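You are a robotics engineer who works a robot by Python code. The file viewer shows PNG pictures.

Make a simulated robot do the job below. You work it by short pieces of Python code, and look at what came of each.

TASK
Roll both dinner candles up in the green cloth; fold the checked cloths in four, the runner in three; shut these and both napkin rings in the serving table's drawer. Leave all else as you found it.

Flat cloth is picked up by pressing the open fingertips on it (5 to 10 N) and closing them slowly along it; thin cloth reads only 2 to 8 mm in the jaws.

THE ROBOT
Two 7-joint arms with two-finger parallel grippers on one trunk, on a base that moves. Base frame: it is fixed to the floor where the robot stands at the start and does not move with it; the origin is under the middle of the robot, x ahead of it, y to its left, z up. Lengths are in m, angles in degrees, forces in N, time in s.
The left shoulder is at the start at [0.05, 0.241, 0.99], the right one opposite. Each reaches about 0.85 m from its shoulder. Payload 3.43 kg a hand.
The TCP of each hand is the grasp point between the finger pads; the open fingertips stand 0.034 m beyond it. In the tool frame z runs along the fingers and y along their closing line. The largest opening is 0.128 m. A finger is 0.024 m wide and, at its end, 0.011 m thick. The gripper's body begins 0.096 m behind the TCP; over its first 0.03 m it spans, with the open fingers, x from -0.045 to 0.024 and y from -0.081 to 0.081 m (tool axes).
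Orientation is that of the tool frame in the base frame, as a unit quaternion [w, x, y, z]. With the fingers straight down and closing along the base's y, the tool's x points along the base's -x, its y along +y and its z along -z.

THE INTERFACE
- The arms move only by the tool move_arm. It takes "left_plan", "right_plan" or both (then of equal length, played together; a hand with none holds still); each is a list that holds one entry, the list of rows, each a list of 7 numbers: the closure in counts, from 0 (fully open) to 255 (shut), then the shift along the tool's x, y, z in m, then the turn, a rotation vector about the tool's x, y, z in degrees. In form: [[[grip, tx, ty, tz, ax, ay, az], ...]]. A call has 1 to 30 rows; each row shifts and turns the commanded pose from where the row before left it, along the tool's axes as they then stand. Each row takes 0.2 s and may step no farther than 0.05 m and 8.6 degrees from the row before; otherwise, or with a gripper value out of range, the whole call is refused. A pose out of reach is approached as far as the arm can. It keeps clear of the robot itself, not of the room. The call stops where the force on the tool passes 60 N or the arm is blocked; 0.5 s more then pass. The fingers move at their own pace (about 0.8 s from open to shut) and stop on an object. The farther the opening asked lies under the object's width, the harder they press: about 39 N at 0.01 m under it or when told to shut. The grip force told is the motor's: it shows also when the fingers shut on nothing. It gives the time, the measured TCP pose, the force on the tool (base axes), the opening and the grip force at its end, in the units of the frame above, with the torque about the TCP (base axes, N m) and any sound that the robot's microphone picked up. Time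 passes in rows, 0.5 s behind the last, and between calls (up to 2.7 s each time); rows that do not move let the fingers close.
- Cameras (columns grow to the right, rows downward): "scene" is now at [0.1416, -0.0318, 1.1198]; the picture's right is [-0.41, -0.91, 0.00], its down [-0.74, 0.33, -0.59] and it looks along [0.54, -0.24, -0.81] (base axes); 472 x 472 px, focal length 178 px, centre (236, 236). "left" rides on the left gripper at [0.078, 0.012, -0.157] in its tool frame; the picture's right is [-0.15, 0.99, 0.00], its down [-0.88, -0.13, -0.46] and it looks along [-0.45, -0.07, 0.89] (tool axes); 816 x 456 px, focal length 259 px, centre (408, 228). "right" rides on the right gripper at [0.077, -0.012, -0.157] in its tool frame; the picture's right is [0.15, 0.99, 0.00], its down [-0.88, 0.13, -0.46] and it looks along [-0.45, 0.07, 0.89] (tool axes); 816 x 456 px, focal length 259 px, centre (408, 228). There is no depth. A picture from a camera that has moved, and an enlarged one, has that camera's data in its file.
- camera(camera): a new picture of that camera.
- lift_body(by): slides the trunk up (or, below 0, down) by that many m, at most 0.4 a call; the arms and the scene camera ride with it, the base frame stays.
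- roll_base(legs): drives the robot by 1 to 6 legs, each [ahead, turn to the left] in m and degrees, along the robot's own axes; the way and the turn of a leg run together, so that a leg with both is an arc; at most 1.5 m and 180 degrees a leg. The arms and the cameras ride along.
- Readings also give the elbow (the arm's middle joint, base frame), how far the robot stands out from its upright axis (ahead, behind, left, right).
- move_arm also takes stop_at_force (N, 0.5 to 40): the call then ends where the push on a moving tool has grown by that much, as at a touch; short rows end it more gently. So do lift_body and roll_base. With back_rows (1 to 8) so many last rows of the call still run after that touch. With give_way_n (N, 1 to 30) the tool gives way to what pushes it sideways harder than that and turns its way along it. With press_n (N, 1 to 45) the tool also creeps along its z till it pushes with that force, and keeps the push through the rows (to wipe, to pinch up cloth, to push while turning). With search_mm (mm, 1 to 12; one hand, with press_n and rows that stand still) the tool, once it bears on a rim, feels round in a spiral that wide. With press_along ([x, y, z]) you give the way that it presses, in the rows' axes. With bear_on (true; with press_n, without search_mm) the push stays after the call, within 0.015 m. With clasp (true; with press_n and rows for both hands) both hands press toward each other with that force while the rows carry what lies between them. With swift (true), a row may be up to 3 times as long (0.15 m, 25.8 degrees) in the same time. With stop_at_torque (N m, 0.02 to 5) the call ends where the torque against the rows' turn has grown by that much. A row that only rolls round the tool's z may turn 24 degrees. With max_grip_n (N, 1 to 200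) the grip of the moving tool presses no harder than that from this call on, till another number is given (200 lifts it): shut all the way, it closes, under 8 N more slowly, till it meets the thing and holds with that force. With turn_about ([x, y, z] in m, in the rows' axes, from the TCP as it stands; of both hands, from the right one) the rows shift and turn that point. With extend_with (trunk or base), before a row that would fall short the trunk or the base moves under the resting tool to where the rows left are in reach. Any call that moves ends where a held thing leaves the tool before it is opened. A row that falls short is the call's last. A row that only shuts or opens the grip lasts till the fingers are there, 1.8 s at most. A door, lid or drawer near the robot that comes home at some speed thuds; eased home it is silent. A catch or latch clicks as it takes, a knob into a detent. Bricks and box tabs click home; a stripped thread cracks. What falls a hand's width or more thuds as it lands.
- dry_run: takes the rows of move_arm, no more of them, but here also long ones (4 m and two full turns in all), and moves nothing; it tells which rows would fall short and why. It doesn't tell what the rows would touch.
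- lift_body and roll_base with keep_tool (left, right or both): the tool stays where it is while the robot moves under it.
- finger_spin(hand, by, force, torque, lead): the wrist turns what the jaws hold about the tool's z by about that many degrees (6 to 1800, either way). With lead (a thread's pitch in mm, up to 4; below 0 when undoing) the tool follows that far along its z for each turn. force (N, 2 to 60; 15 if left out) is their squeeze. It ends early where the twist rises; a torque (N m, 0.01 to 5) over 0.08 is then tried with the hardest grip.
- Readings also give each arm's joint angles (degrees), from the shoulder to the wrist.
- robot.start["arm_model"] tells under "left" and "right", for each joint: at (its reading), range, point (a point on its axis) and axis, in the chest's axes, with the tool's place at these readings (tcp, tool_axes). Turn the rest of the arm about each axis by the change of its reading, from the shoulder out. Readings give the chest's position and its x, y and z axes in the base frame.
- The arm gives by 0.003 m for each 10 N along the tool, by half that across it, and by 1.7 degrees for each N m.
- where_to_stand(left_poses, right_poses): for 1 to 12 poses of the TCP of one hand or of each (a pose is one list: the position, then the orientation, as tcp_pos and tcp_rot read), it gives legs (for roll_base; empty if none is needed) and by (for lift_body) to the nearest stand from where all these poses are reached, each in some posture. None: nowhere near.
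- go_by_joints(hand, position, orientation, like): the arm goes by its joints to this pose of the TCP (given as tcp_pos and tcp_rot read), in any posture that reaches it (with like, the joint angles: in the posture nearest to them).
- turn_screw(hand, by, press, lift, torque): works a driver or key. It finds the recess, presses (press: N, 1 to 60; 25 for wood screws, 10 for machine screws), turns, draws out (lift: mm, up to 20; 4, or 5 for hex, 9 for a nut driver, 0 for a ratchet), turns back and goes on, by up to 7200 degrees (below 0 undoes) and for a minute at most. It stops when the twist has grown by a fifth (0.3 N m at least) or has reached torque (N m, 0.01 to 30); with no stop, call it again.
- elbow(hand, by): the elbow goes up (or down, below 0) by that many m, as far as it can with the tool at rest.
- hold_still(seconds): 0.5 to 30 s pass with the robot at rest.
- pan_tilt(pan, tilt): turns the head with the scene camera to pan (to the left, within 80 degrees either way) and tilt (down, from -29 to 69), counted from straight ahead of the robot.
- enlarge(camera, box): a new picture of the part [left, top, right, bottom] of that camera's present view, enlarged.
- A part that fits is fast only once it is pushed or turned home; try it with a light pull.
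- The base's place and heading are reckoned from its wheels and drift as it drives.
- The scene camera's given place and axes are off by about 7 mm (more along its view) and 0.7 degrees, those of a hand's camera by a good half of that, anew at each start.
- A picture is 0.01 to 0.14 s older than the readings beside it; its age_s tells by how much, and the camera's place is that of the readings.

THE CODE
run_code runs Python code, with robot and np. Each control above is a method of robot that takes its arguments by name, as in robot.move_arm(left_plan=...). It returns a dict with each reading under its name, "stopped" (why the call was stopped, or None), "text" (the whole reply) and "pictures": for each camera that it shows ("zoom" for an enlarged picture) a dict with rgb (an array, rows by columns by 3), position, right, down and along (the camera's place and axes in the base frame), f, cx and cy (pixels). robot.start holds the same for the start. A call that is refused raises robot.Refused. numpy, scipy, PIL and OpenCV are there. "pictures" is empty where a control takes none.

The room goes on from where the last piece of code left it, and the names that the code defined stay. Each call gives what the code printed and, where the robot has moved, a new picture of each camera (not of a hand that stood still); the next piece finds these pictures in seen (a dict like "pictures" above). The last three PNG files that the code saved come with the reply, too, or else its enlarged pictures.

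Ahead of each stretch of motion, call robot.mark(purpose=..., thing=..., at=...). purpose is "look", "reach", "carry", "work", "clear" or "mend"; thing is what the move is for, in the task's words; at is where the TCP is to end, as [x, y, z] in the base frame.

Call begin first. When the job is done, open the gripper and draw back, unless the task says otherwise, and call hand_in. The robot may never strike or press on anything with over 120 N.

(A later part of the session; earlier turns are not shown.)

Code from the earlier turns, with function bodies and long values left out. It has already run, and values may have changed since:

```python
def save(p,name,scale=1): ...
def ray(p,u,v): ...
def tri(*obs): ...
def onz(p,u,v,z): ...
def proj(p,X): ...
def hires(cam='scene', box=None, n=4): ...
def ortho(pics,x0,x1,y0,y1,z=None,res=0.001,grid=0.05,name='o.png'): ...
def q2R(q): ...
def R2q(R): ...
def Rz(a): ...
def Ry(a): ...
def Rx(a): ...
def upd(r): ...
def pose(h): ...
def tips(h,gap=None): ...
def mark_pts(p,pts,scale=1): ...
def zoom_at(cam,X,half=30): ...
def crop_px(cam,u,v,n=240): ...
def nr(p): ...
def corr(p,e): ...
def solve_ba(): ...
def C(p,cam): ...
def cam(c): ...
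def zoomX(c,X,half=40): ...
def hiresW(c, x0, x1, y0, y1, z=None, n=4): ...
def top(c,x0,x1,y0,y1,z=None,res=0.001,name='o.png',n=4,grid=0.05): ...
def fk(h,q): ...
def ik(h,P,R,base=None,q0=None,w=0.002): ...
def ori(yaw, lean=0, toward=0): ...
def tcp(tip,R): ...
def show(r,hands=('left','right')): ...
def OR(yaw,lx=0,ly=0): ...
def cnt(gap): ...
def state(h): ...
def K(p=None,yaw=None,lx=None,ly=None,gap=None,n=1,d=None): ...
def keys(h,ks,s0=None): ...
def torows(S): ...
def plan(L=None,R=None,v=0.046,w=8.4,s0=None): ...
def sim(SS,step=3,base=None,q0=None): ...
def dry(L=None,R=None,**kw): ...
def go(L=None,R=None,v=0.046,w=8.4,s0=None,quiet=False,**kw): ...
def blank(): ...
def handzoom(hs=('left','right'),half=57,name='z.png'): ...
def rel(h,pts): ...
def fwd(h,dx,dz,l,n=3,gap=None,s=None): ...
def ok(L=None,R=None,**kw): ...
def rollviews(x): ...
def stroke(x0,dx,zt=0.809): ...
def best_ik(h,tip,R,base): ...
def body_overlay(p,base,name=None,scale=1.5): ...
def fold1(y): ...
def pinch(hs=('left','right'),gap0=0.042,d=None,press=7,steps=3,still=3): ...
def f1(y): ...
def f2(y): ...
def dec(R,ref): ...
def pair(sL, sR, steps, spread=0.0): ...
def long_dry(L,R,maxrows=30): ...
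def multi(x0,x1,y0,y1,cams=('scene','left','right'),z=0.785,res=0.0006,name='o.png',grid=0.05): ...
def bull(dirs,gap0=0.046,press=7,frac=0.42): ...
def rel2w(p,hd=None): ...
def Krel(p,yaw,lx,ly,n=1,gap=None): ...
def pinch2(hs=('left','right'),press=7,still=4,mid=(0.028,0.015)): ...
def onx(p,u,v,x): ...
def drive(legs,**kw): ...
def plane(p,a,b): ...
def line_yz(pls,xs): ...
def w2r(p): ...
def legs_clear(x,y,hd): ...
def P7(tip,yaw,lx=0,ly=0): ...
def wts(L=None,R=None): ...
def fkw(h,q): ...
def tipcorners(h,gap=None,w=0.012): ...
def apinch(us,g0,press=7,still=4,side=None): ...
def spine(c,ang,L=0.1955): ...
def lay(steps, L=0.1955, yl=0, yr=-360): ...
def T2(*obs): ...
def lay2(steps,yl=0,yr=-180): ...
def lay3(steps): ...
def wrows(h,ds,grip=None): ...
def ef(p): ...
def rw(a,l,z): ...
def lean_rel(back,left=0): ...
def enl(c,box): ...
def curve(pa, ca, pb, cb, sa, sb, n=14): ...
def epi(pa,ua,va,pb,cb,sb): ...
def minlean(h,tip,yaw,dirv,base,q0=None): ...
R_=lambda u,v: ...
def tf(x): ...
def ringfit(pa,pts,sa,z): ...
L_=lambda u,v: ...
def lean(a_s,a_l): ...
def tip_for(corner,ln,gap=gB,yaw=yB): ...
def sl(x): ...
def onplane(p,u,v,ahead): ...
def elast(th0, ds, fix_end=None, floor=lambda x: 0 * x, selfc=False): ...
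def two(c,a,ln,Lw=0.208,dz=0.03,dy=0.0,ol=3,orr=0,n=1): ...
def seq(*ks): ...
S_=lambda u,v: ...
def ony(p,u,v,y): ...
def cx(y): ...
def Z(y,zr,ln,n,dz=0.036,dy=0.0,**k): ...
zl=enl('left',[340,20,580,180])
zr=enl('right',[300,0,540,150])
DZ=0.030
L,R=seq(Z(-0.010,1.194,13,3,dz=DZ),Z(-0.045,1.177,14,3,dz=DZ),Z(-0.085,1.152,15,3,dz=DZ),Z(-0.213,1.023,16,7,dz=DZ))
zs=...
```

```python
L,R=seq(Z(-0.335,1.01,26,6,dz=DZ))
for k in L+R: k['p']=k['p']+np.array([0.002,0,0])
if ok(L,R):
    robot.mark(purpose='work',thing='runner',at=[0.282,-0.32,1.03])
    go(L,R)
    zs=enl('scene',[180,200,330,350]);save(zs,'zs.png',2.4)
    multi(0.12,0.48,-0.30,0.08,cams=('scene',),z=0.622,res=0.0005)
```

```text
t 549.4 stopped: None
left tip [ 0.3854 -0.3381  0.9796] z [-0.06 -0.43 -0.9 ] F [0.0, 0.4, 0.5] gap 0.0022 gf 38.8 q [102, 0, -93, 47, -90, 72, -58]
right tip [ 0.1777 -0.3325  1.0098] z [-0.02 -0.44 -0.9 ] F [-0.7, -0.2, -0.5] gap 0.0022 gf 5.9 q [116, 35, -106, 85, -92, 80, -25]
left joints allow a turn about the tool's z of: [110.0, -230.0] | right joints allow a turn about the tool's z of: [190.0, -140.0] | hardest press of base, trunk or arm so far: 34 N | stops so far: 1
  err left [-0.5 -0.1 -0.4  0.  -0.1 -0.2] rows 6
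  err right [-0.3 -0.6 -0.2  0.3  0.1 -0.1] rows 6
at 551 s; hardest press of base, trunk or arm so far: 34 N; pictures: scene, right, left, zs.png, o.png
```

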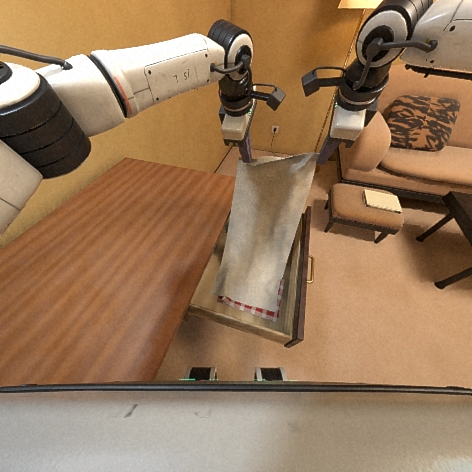

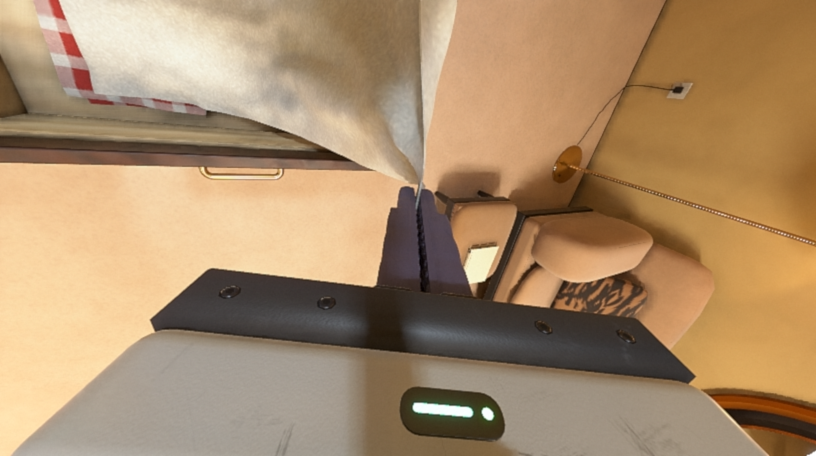

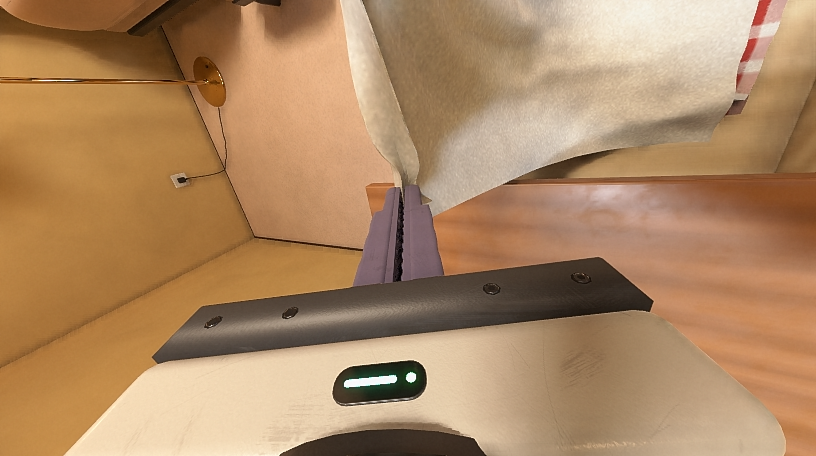

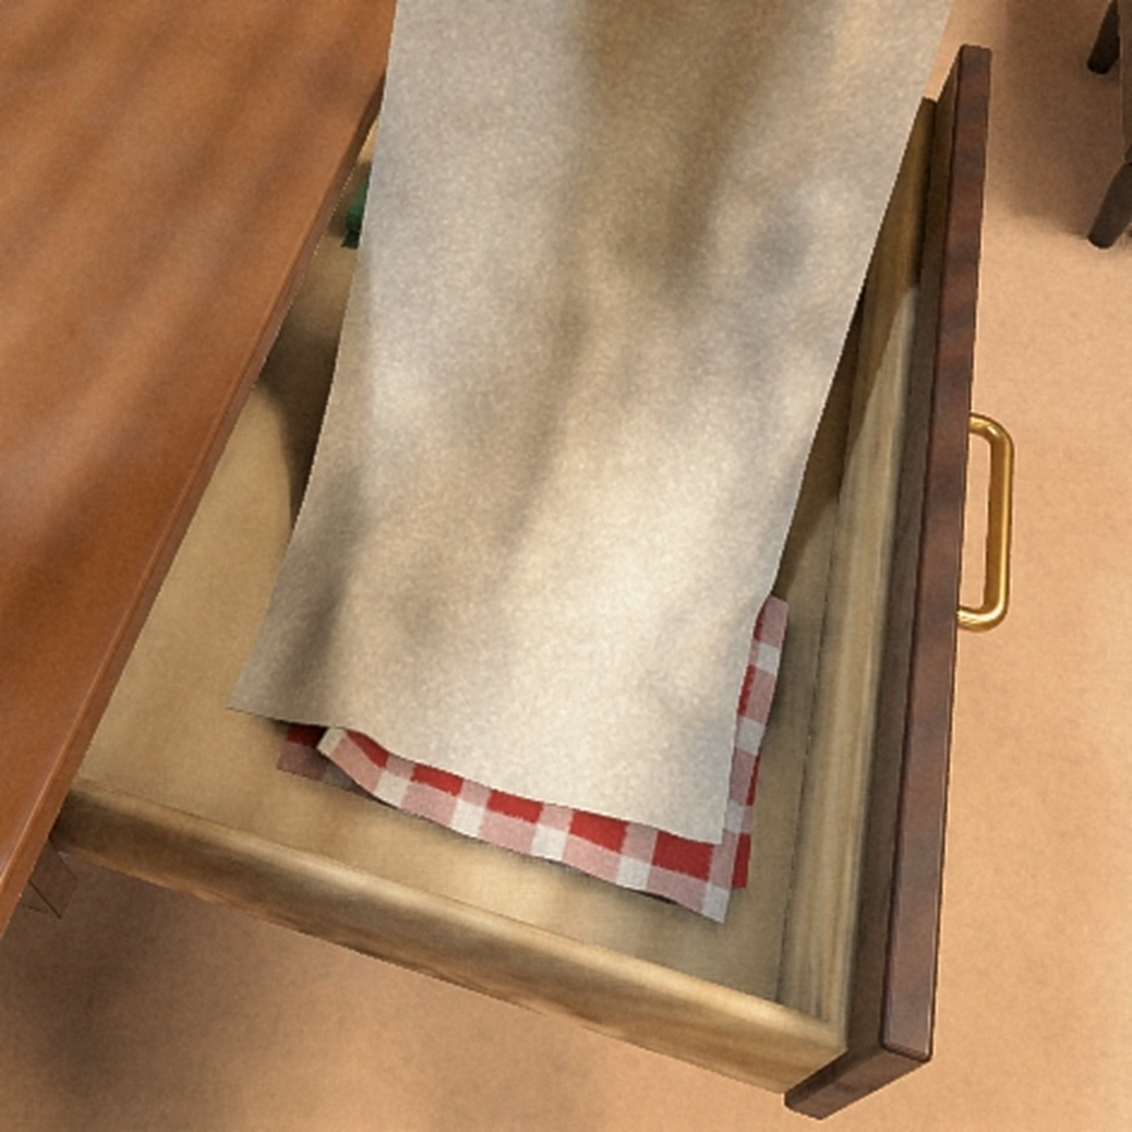

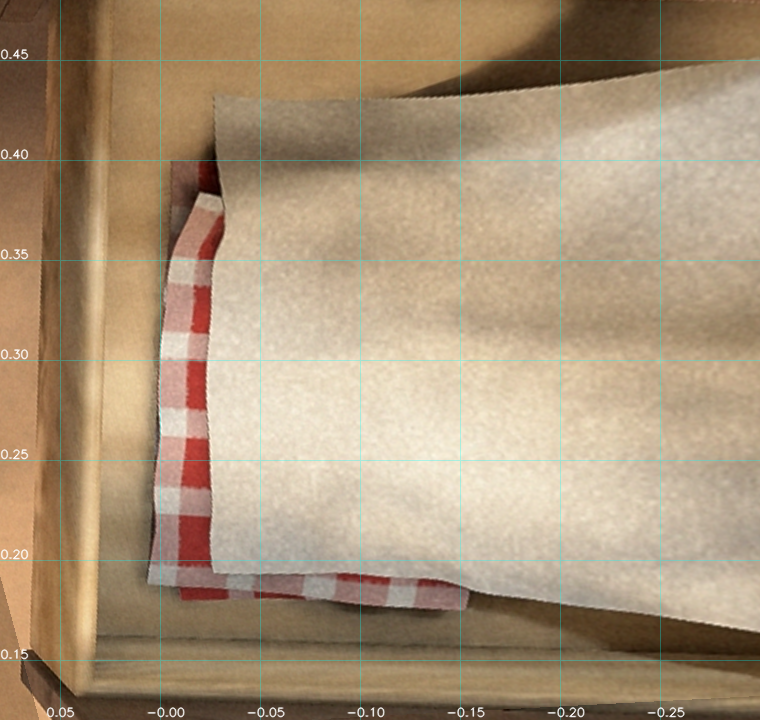

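```python
def cx(y): return 0.293+0.028*(y+0.12)
L,R=seq(Z(-0.225,1.008,15,6,dz=DZ),Z(-0.19,0.978,11,3,dz=DZ),Z(-0.065,0.861,3,8,dz=DZ))
if ok(L,R):
    robot.mark(purpose='work',thing='runner',at=[0.294,-0.063,0.88])
    go(L,R)
    for h in('left','right'): save(cam(h),h+'.png',1.4)
    multi(0.12,0.48,-0.32,0.08,cams=('left','right'),z=0.63,res=0.0005)
```

```text
t 554.4 stopped: None
left tip [ 0.3991 -0.0679  0.8318] z [-0.06 -0.05 -1.  ] F [0.2, -0.8, -0.2] gap 0.0022 gf 39.0 q [96, 25, -101, 105, -89, 76, -27]
right tip [ 0.1927 -0.0607  0.861 ] z [ 0.01 -0.05 -1.  ] F [-0.4, -1.0, -1.2] gap 0.0022 gf 5.2 q [109, 41, -110, 126, -86, 76, 9]
left joints allow a turn about the tool's z of: [140.0, -200.0] | right joints allow a turn about the tool's z of: [160.0, -180.0] | hardest press of base, trunk or arm so far: 34 N | stops so far: 1
  err left [ 0.6  0.2  0.8 -0.2  0.2 -0.2] rows 17
  err right [ 2.1  1.2  0.  -0.4 -0.4 -0. ] rows 17
at 555 s; hardest press of base, trunk or arm so far: 34 N; pictures: scene, right, left, left.png, right.png, o.png
```

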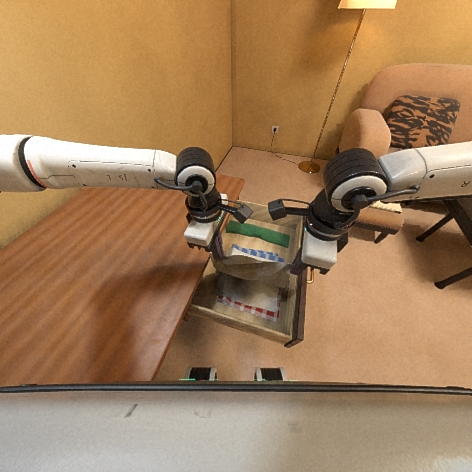

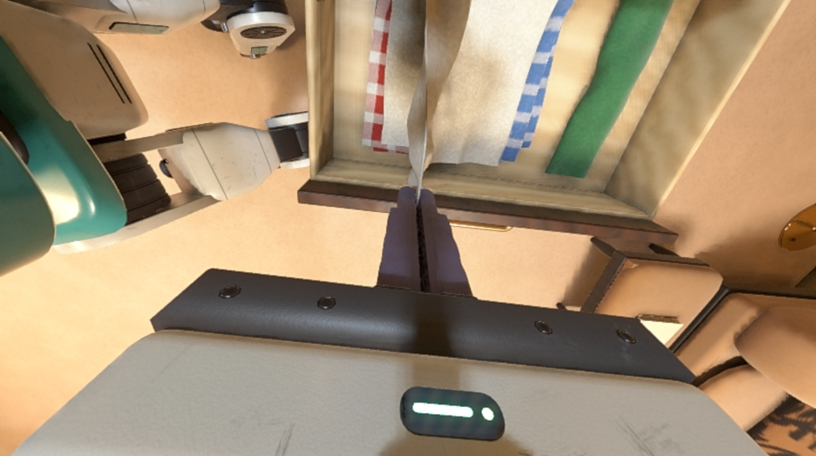

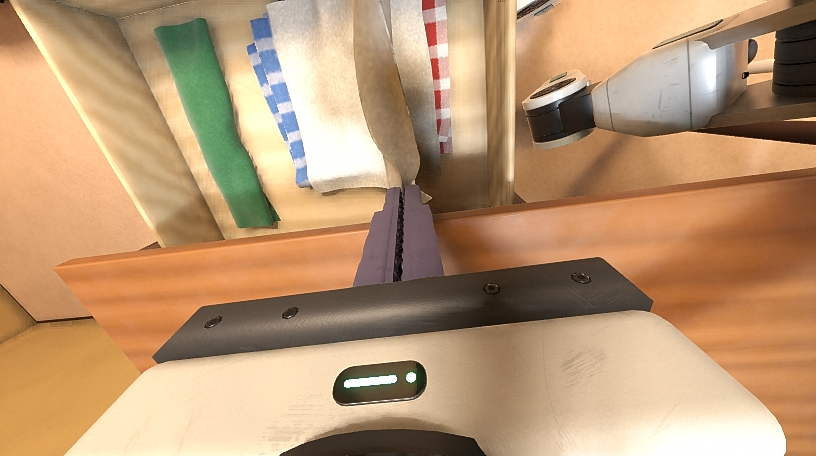

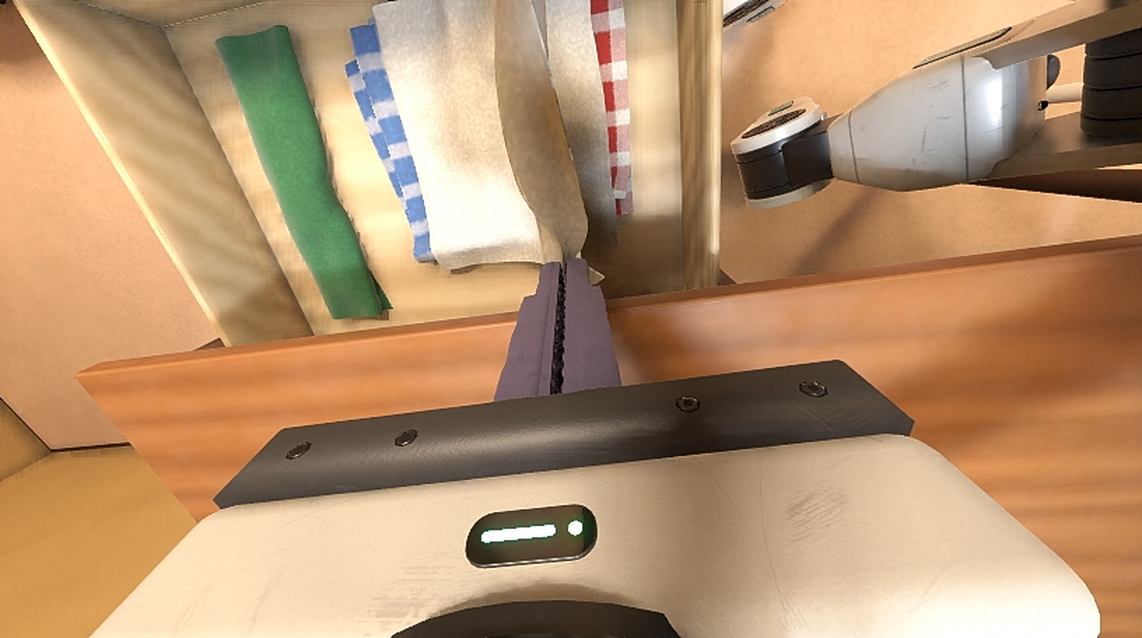

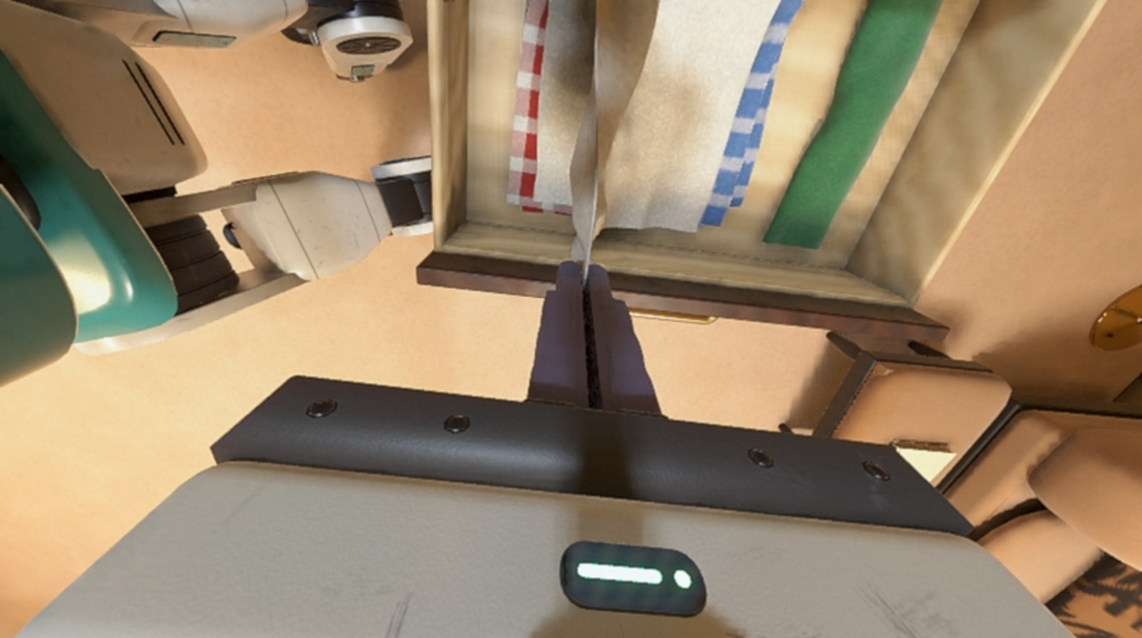

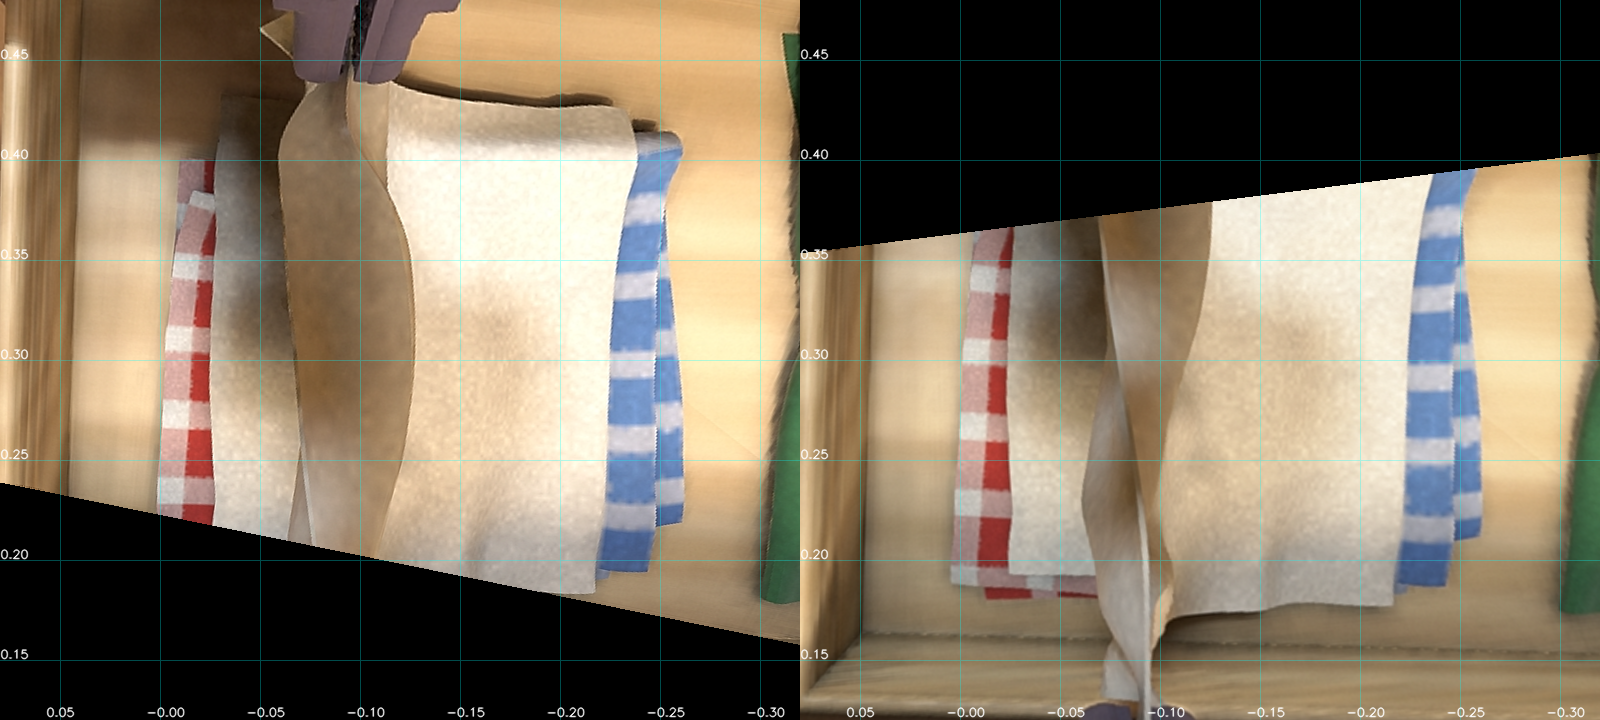

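```python
zs=enl('scene',[200,215,310,325]);save(zs,'zs.png',2.4)
zl=enl('left',[240,0,600,201]);save(zl,'zl.png',1.8)
zr=enl('right',[320,0,660,190]);save(zr,'zr.png',1.8)
print(np.round(zl['position'],3),np.round(zr['position'],3))
```

```text
[ 0.337 -0.043  1.028] [ 0.265 -0.037  1.048]
at 555 s; hardest press of base, trunk or arm so far: 34 N; pictures: zs.png, zl.png, zr.png
```

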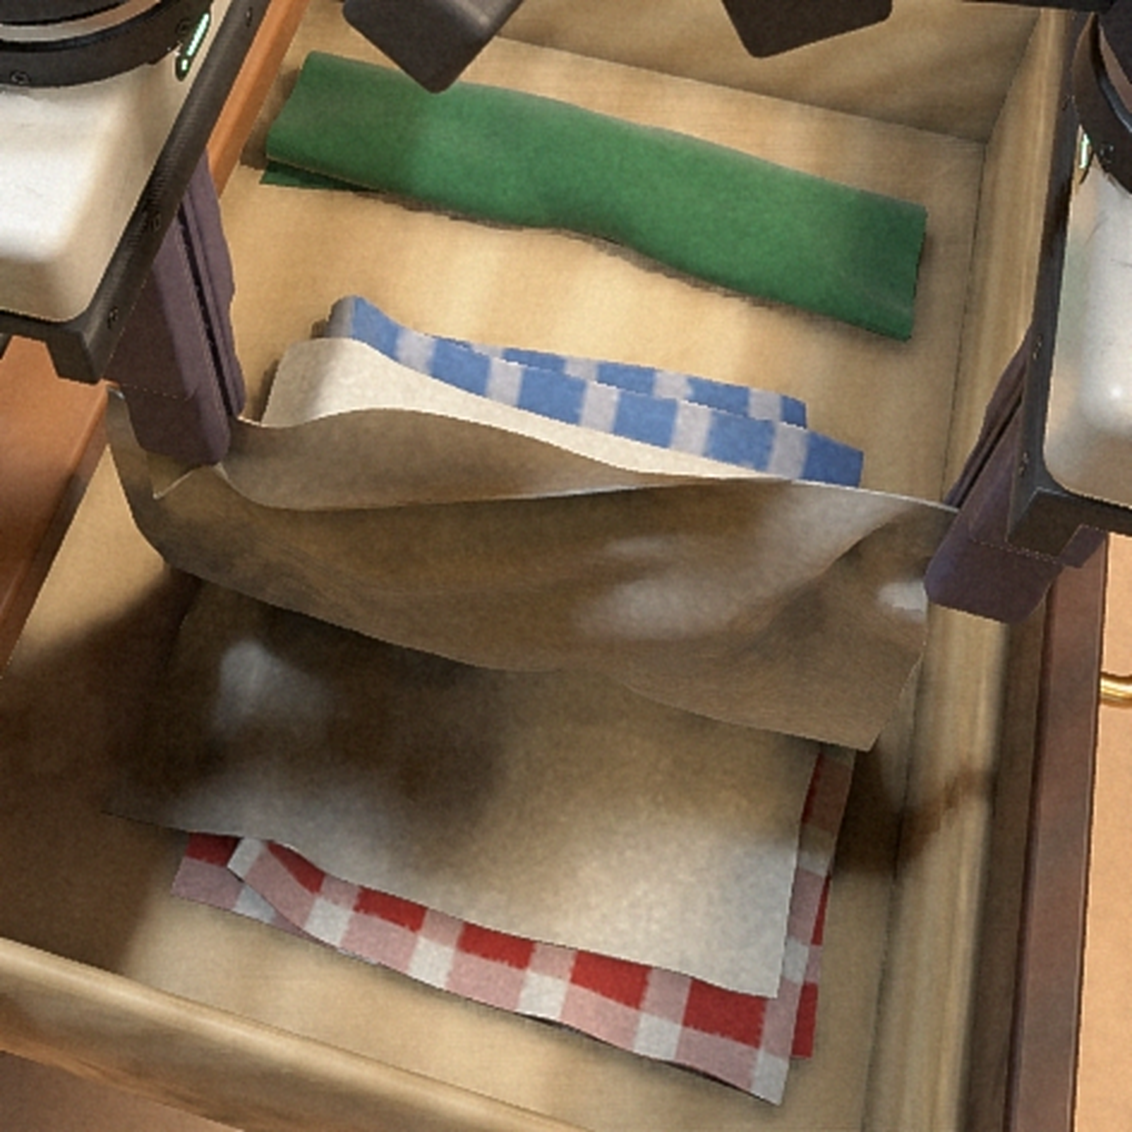

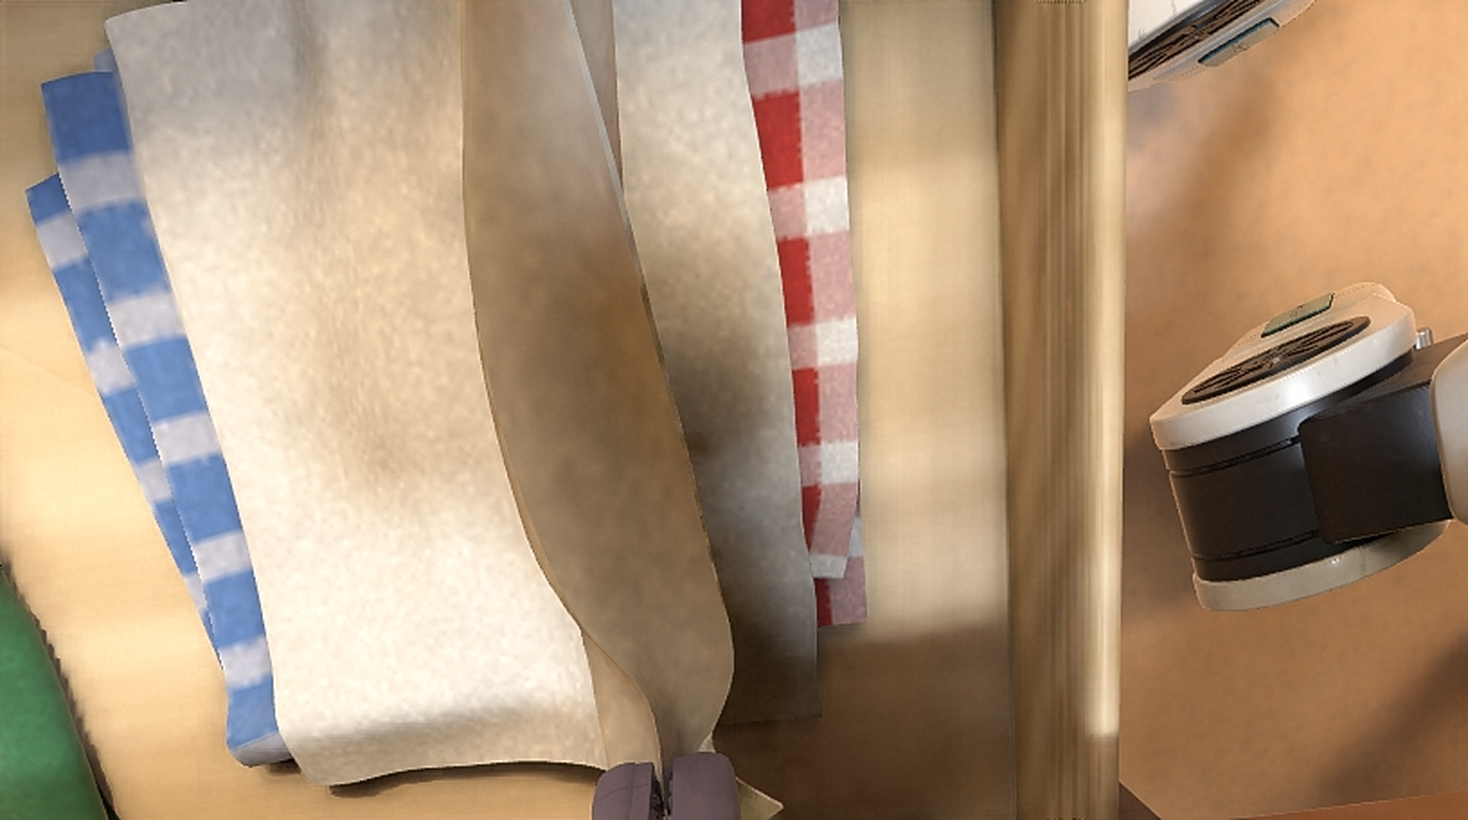

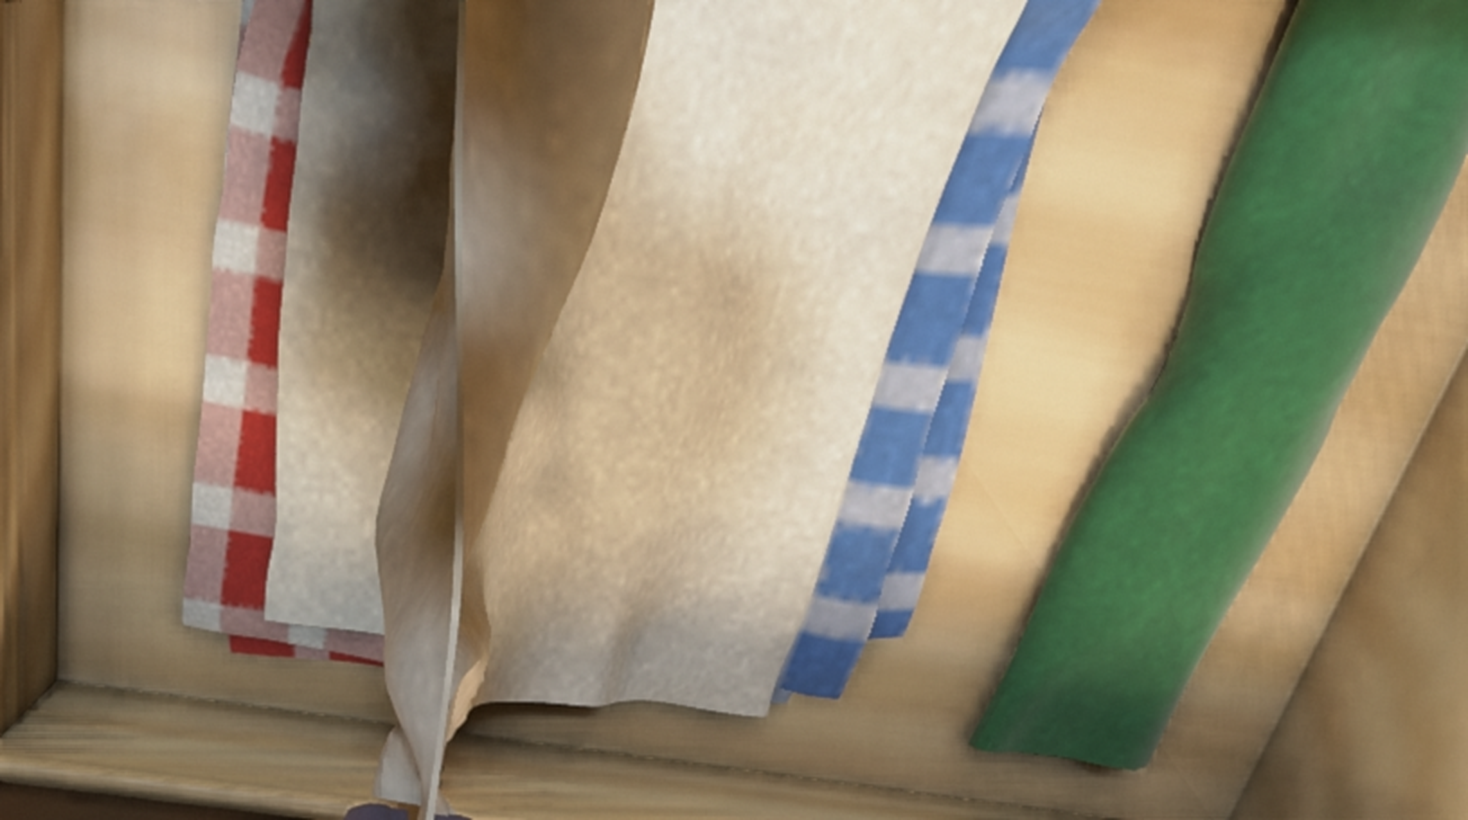

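```python
S_=lambda u,v:(zs,u/2.4,v/2.4);L_=lambda u,v:(zl,u/1.8,v/1.8);R_=lambda u,v:(zr,u/1.8,v/1.8)
print('foldR',T2(L_(105,18),R_(767,716)))
print('foldL',T2(S_(290,347),L_(310,780)),T2(S_(345,338),L_(280,725)))
for u,v in((430,376),(520,404),(620,432),(720,458)):
    print(epi(zs,u/2.4,v/2.4,zl,[(280,725),(268,640),(240,520),(205,400),(170,290),(135,160),(105,18)],1.8)[1])
print('endR',T2(S_(777,997),R_(266,620)),'endL',T2(S_(105,812),L_(820,716)))
print('blue tip',T2(S_(862,452),L_(42,83),R_(840,698)))
```

```text
foldR ([0.1724, -0.2284, 0.6023], 0.0001)
foldL ([0.4288, -0.244, 0.607], 0.0005) ([0.399, -0.2298, 0.6452], 0.0013)
[ 0.3642 -0.2293  0.632 ]
[ 0.3255 -0.2245  0.634 ]
[ 0.284  -0.224   0.6312]
[ 0.2432 -0.2246  0.6279]
endR ([0.1939, -0.0246, 0.6285], 0.0007) endL ([0.4359, -0.0304, 0.6103], 0.0012)
blue tip ([0.1854, -0.2537, 0.6091], 0.0017)
at 555 s; hardest press of base, trunk or arm so far: 34 N; pictures: none, as the robot has not moved
```

```python
def cx(y): return 0.293+0.02*(y+0.12)
kw=dict(Lw=0.206,ol=-1,orr=2)
L,R=seq(Z(-0.025,0.825,0,3,dz=DZ,Lw=0.207,ol=2),Z(-0.06,0.787,-2,3,dz=DZ,**kw),Z(-0.165,0.688,-2,7,dz=0.022,dy=0.008,Lw=0.205,ol=-2,orr=3))
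Lz,Rz_=seq(Z(-0.207,0.652,0,3,dz=-0.004,dy=0.026,Lw=0.204,ol=-3,orr=3))
if ok(L+Lz,R+Rz_):
    robot.mark(purpose='work',thing='runner',at=[0.291,-0.195,0.688])
    go(L,R)
    zs=enl('scene',[200,215,310,325]);save(zs,'zs.png',2.4)
    multi(0.12,0.48,-0.32,0.08,cams=('left','right'),z=0.635,res=0.0005)
```

```text
t 558.1 stopped: None
left tip [ 0.3946 -0.161   0.6657] z [ 0.04  0.03 -1.  ] F [0.0, 1.2, -1.5] gap 0.0022 gf 39.1 q [77, 2, -108, 58, -92, 70, -48]
right tip [ 0.1891 -0.1628  0.6885] z [ 0.05  0.03 -1.  ] F [-1.0, -0.6, 0.2] gap 0.0022 gf 6.0 q [86, 35, -117, 92, -92, 59, -16]
left joints allow a turn about the tool's z of: [120.0, -220.0] | right joints allow a turn about the tool's z of: [180.0, -150.0] | hardest press of base, trunk or arm so far: 34 N | stops so far: 1
  err left [-0.2 -1.  -0.3  0.  -0.1  0.3] rows 13
  err right [-0.5 -0.9  0.5  0.3  0.2  0.1] rows 13
at 558 s; hardest press of base, trunk or arm so far: 34 N; pictures: scene, right, left, zs.png, o.png
```

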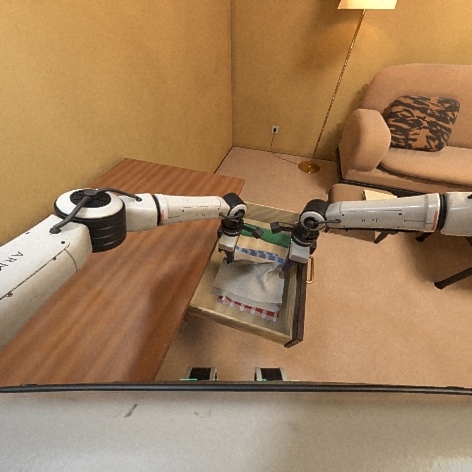

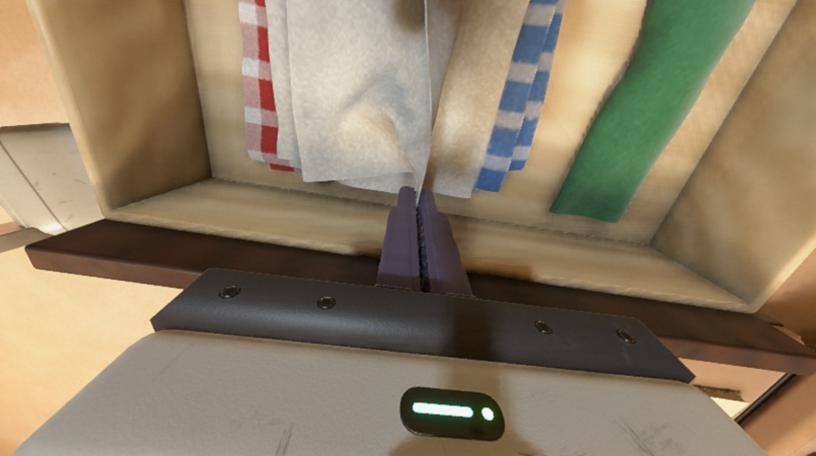

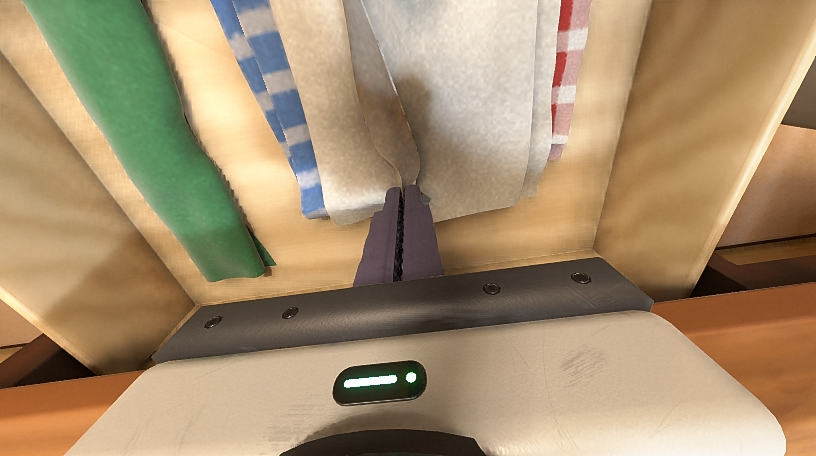

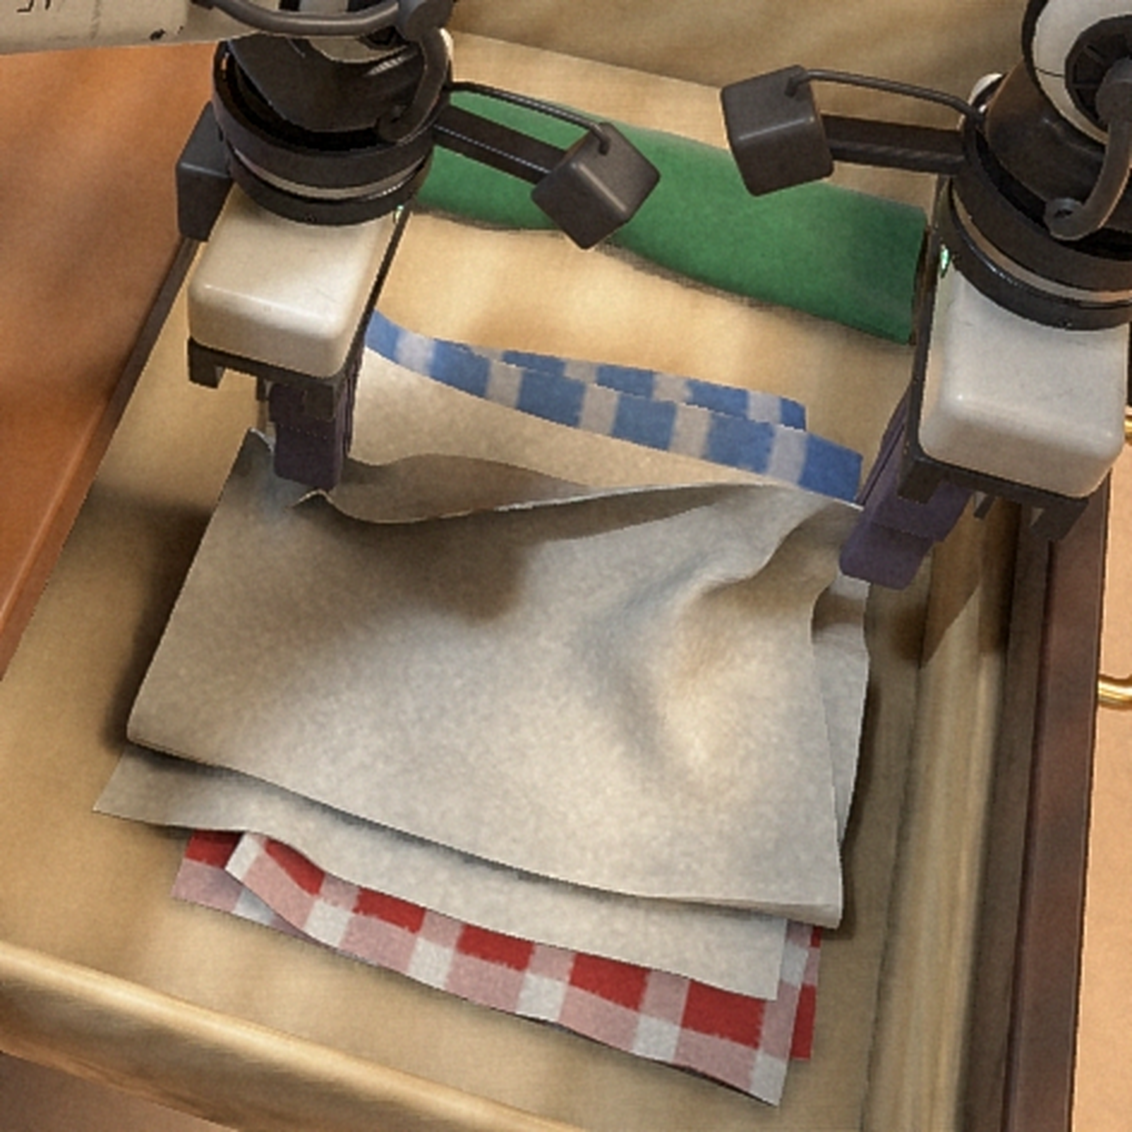

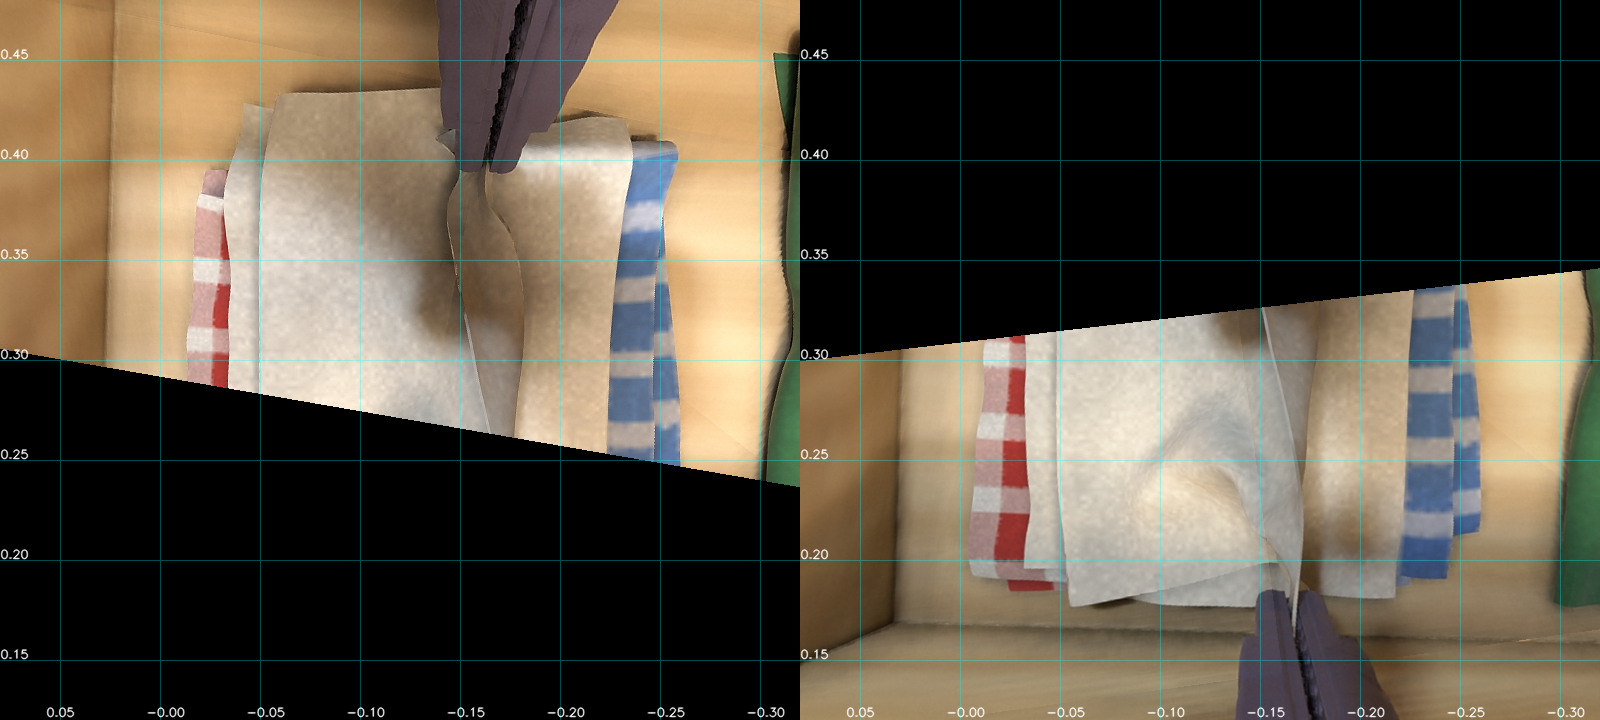

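```python
L,R=seq(Z(-0.205,0.653,-1,4,dz=-0.005,dy=0.021,Lw=0.207,ol=-3,orr=4))
L+=[K(gap=0.02,d=np.array([0,-0.002,0]),n=2),K(gap=0.04,d=np.array([-0.001,-0.006,0.004]),n=2),K(d=np.array([-0.004,-0.012,0.035]),n=2),K(d=np.array([0.0,0.03,0.09]),ly=6,lx=2,n=3)]
R+=[K(gap=0.02,d=np.array([0,-0.002,0]),n=2),K(gap=0.04,d=np.array([0,-0.006,0.004]),n=2),K(d=np.array([0.0,-0.010,0.035]),n=2),K(d=np.array([-0.02,0.03,0.09]),ly=6,lx=-8,n=3)]
if ok(L,R):
    go(L[:1],R[:1],quiet=True)
    robot.mark(purpose='clear',thing='runner',at=[0.28,-0.19,0.82])
    go(L[1:],R[1:])
    zs=enl('scene',[200,215,310,325]);save(zs,'zs.png',2.4)
    multi(0.12,0.48,-0.32,0.08,cams=('left','right'),z=0.635,res=0.0005)
```

```text
t 562.6 stopped: None
left tip [ 0.3914 -0.1776  0.7882] z [-0.03 -0.1  -0.99] F [0.4, -0.1, -1.4] gap 0.0403 gf 0.1 q [89, 12, -103, 77, -91, 72, -41]
right tip [ 0.1676 -0.1896  0.7818] z [ 0.14 -0.11 -0.98] F [-0.4, -1.2, -1.0] gap 0.04 gf 0.1 q [97, 48, -115, 106, -94, 61, -15]
left joints allow a turn about the tool's z of: [130.0, -210.0] | right joints allow a turn about the tool's z of: [180.0, -150.0] | hardest press of base, trunk or arm so far: 34 N | stops so far: 1
  err left [ 0.4 -0.6  0.9  0.2 -0.1 -0.3] rows 9
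  err right [ 0.4  0.2  0.9  0.2 -0.2  0.1] rows 9
at 563 s; hardest press of base, trunk or arm so far: 34 N; pictures: scene, right, left, zs.png, o.png
```

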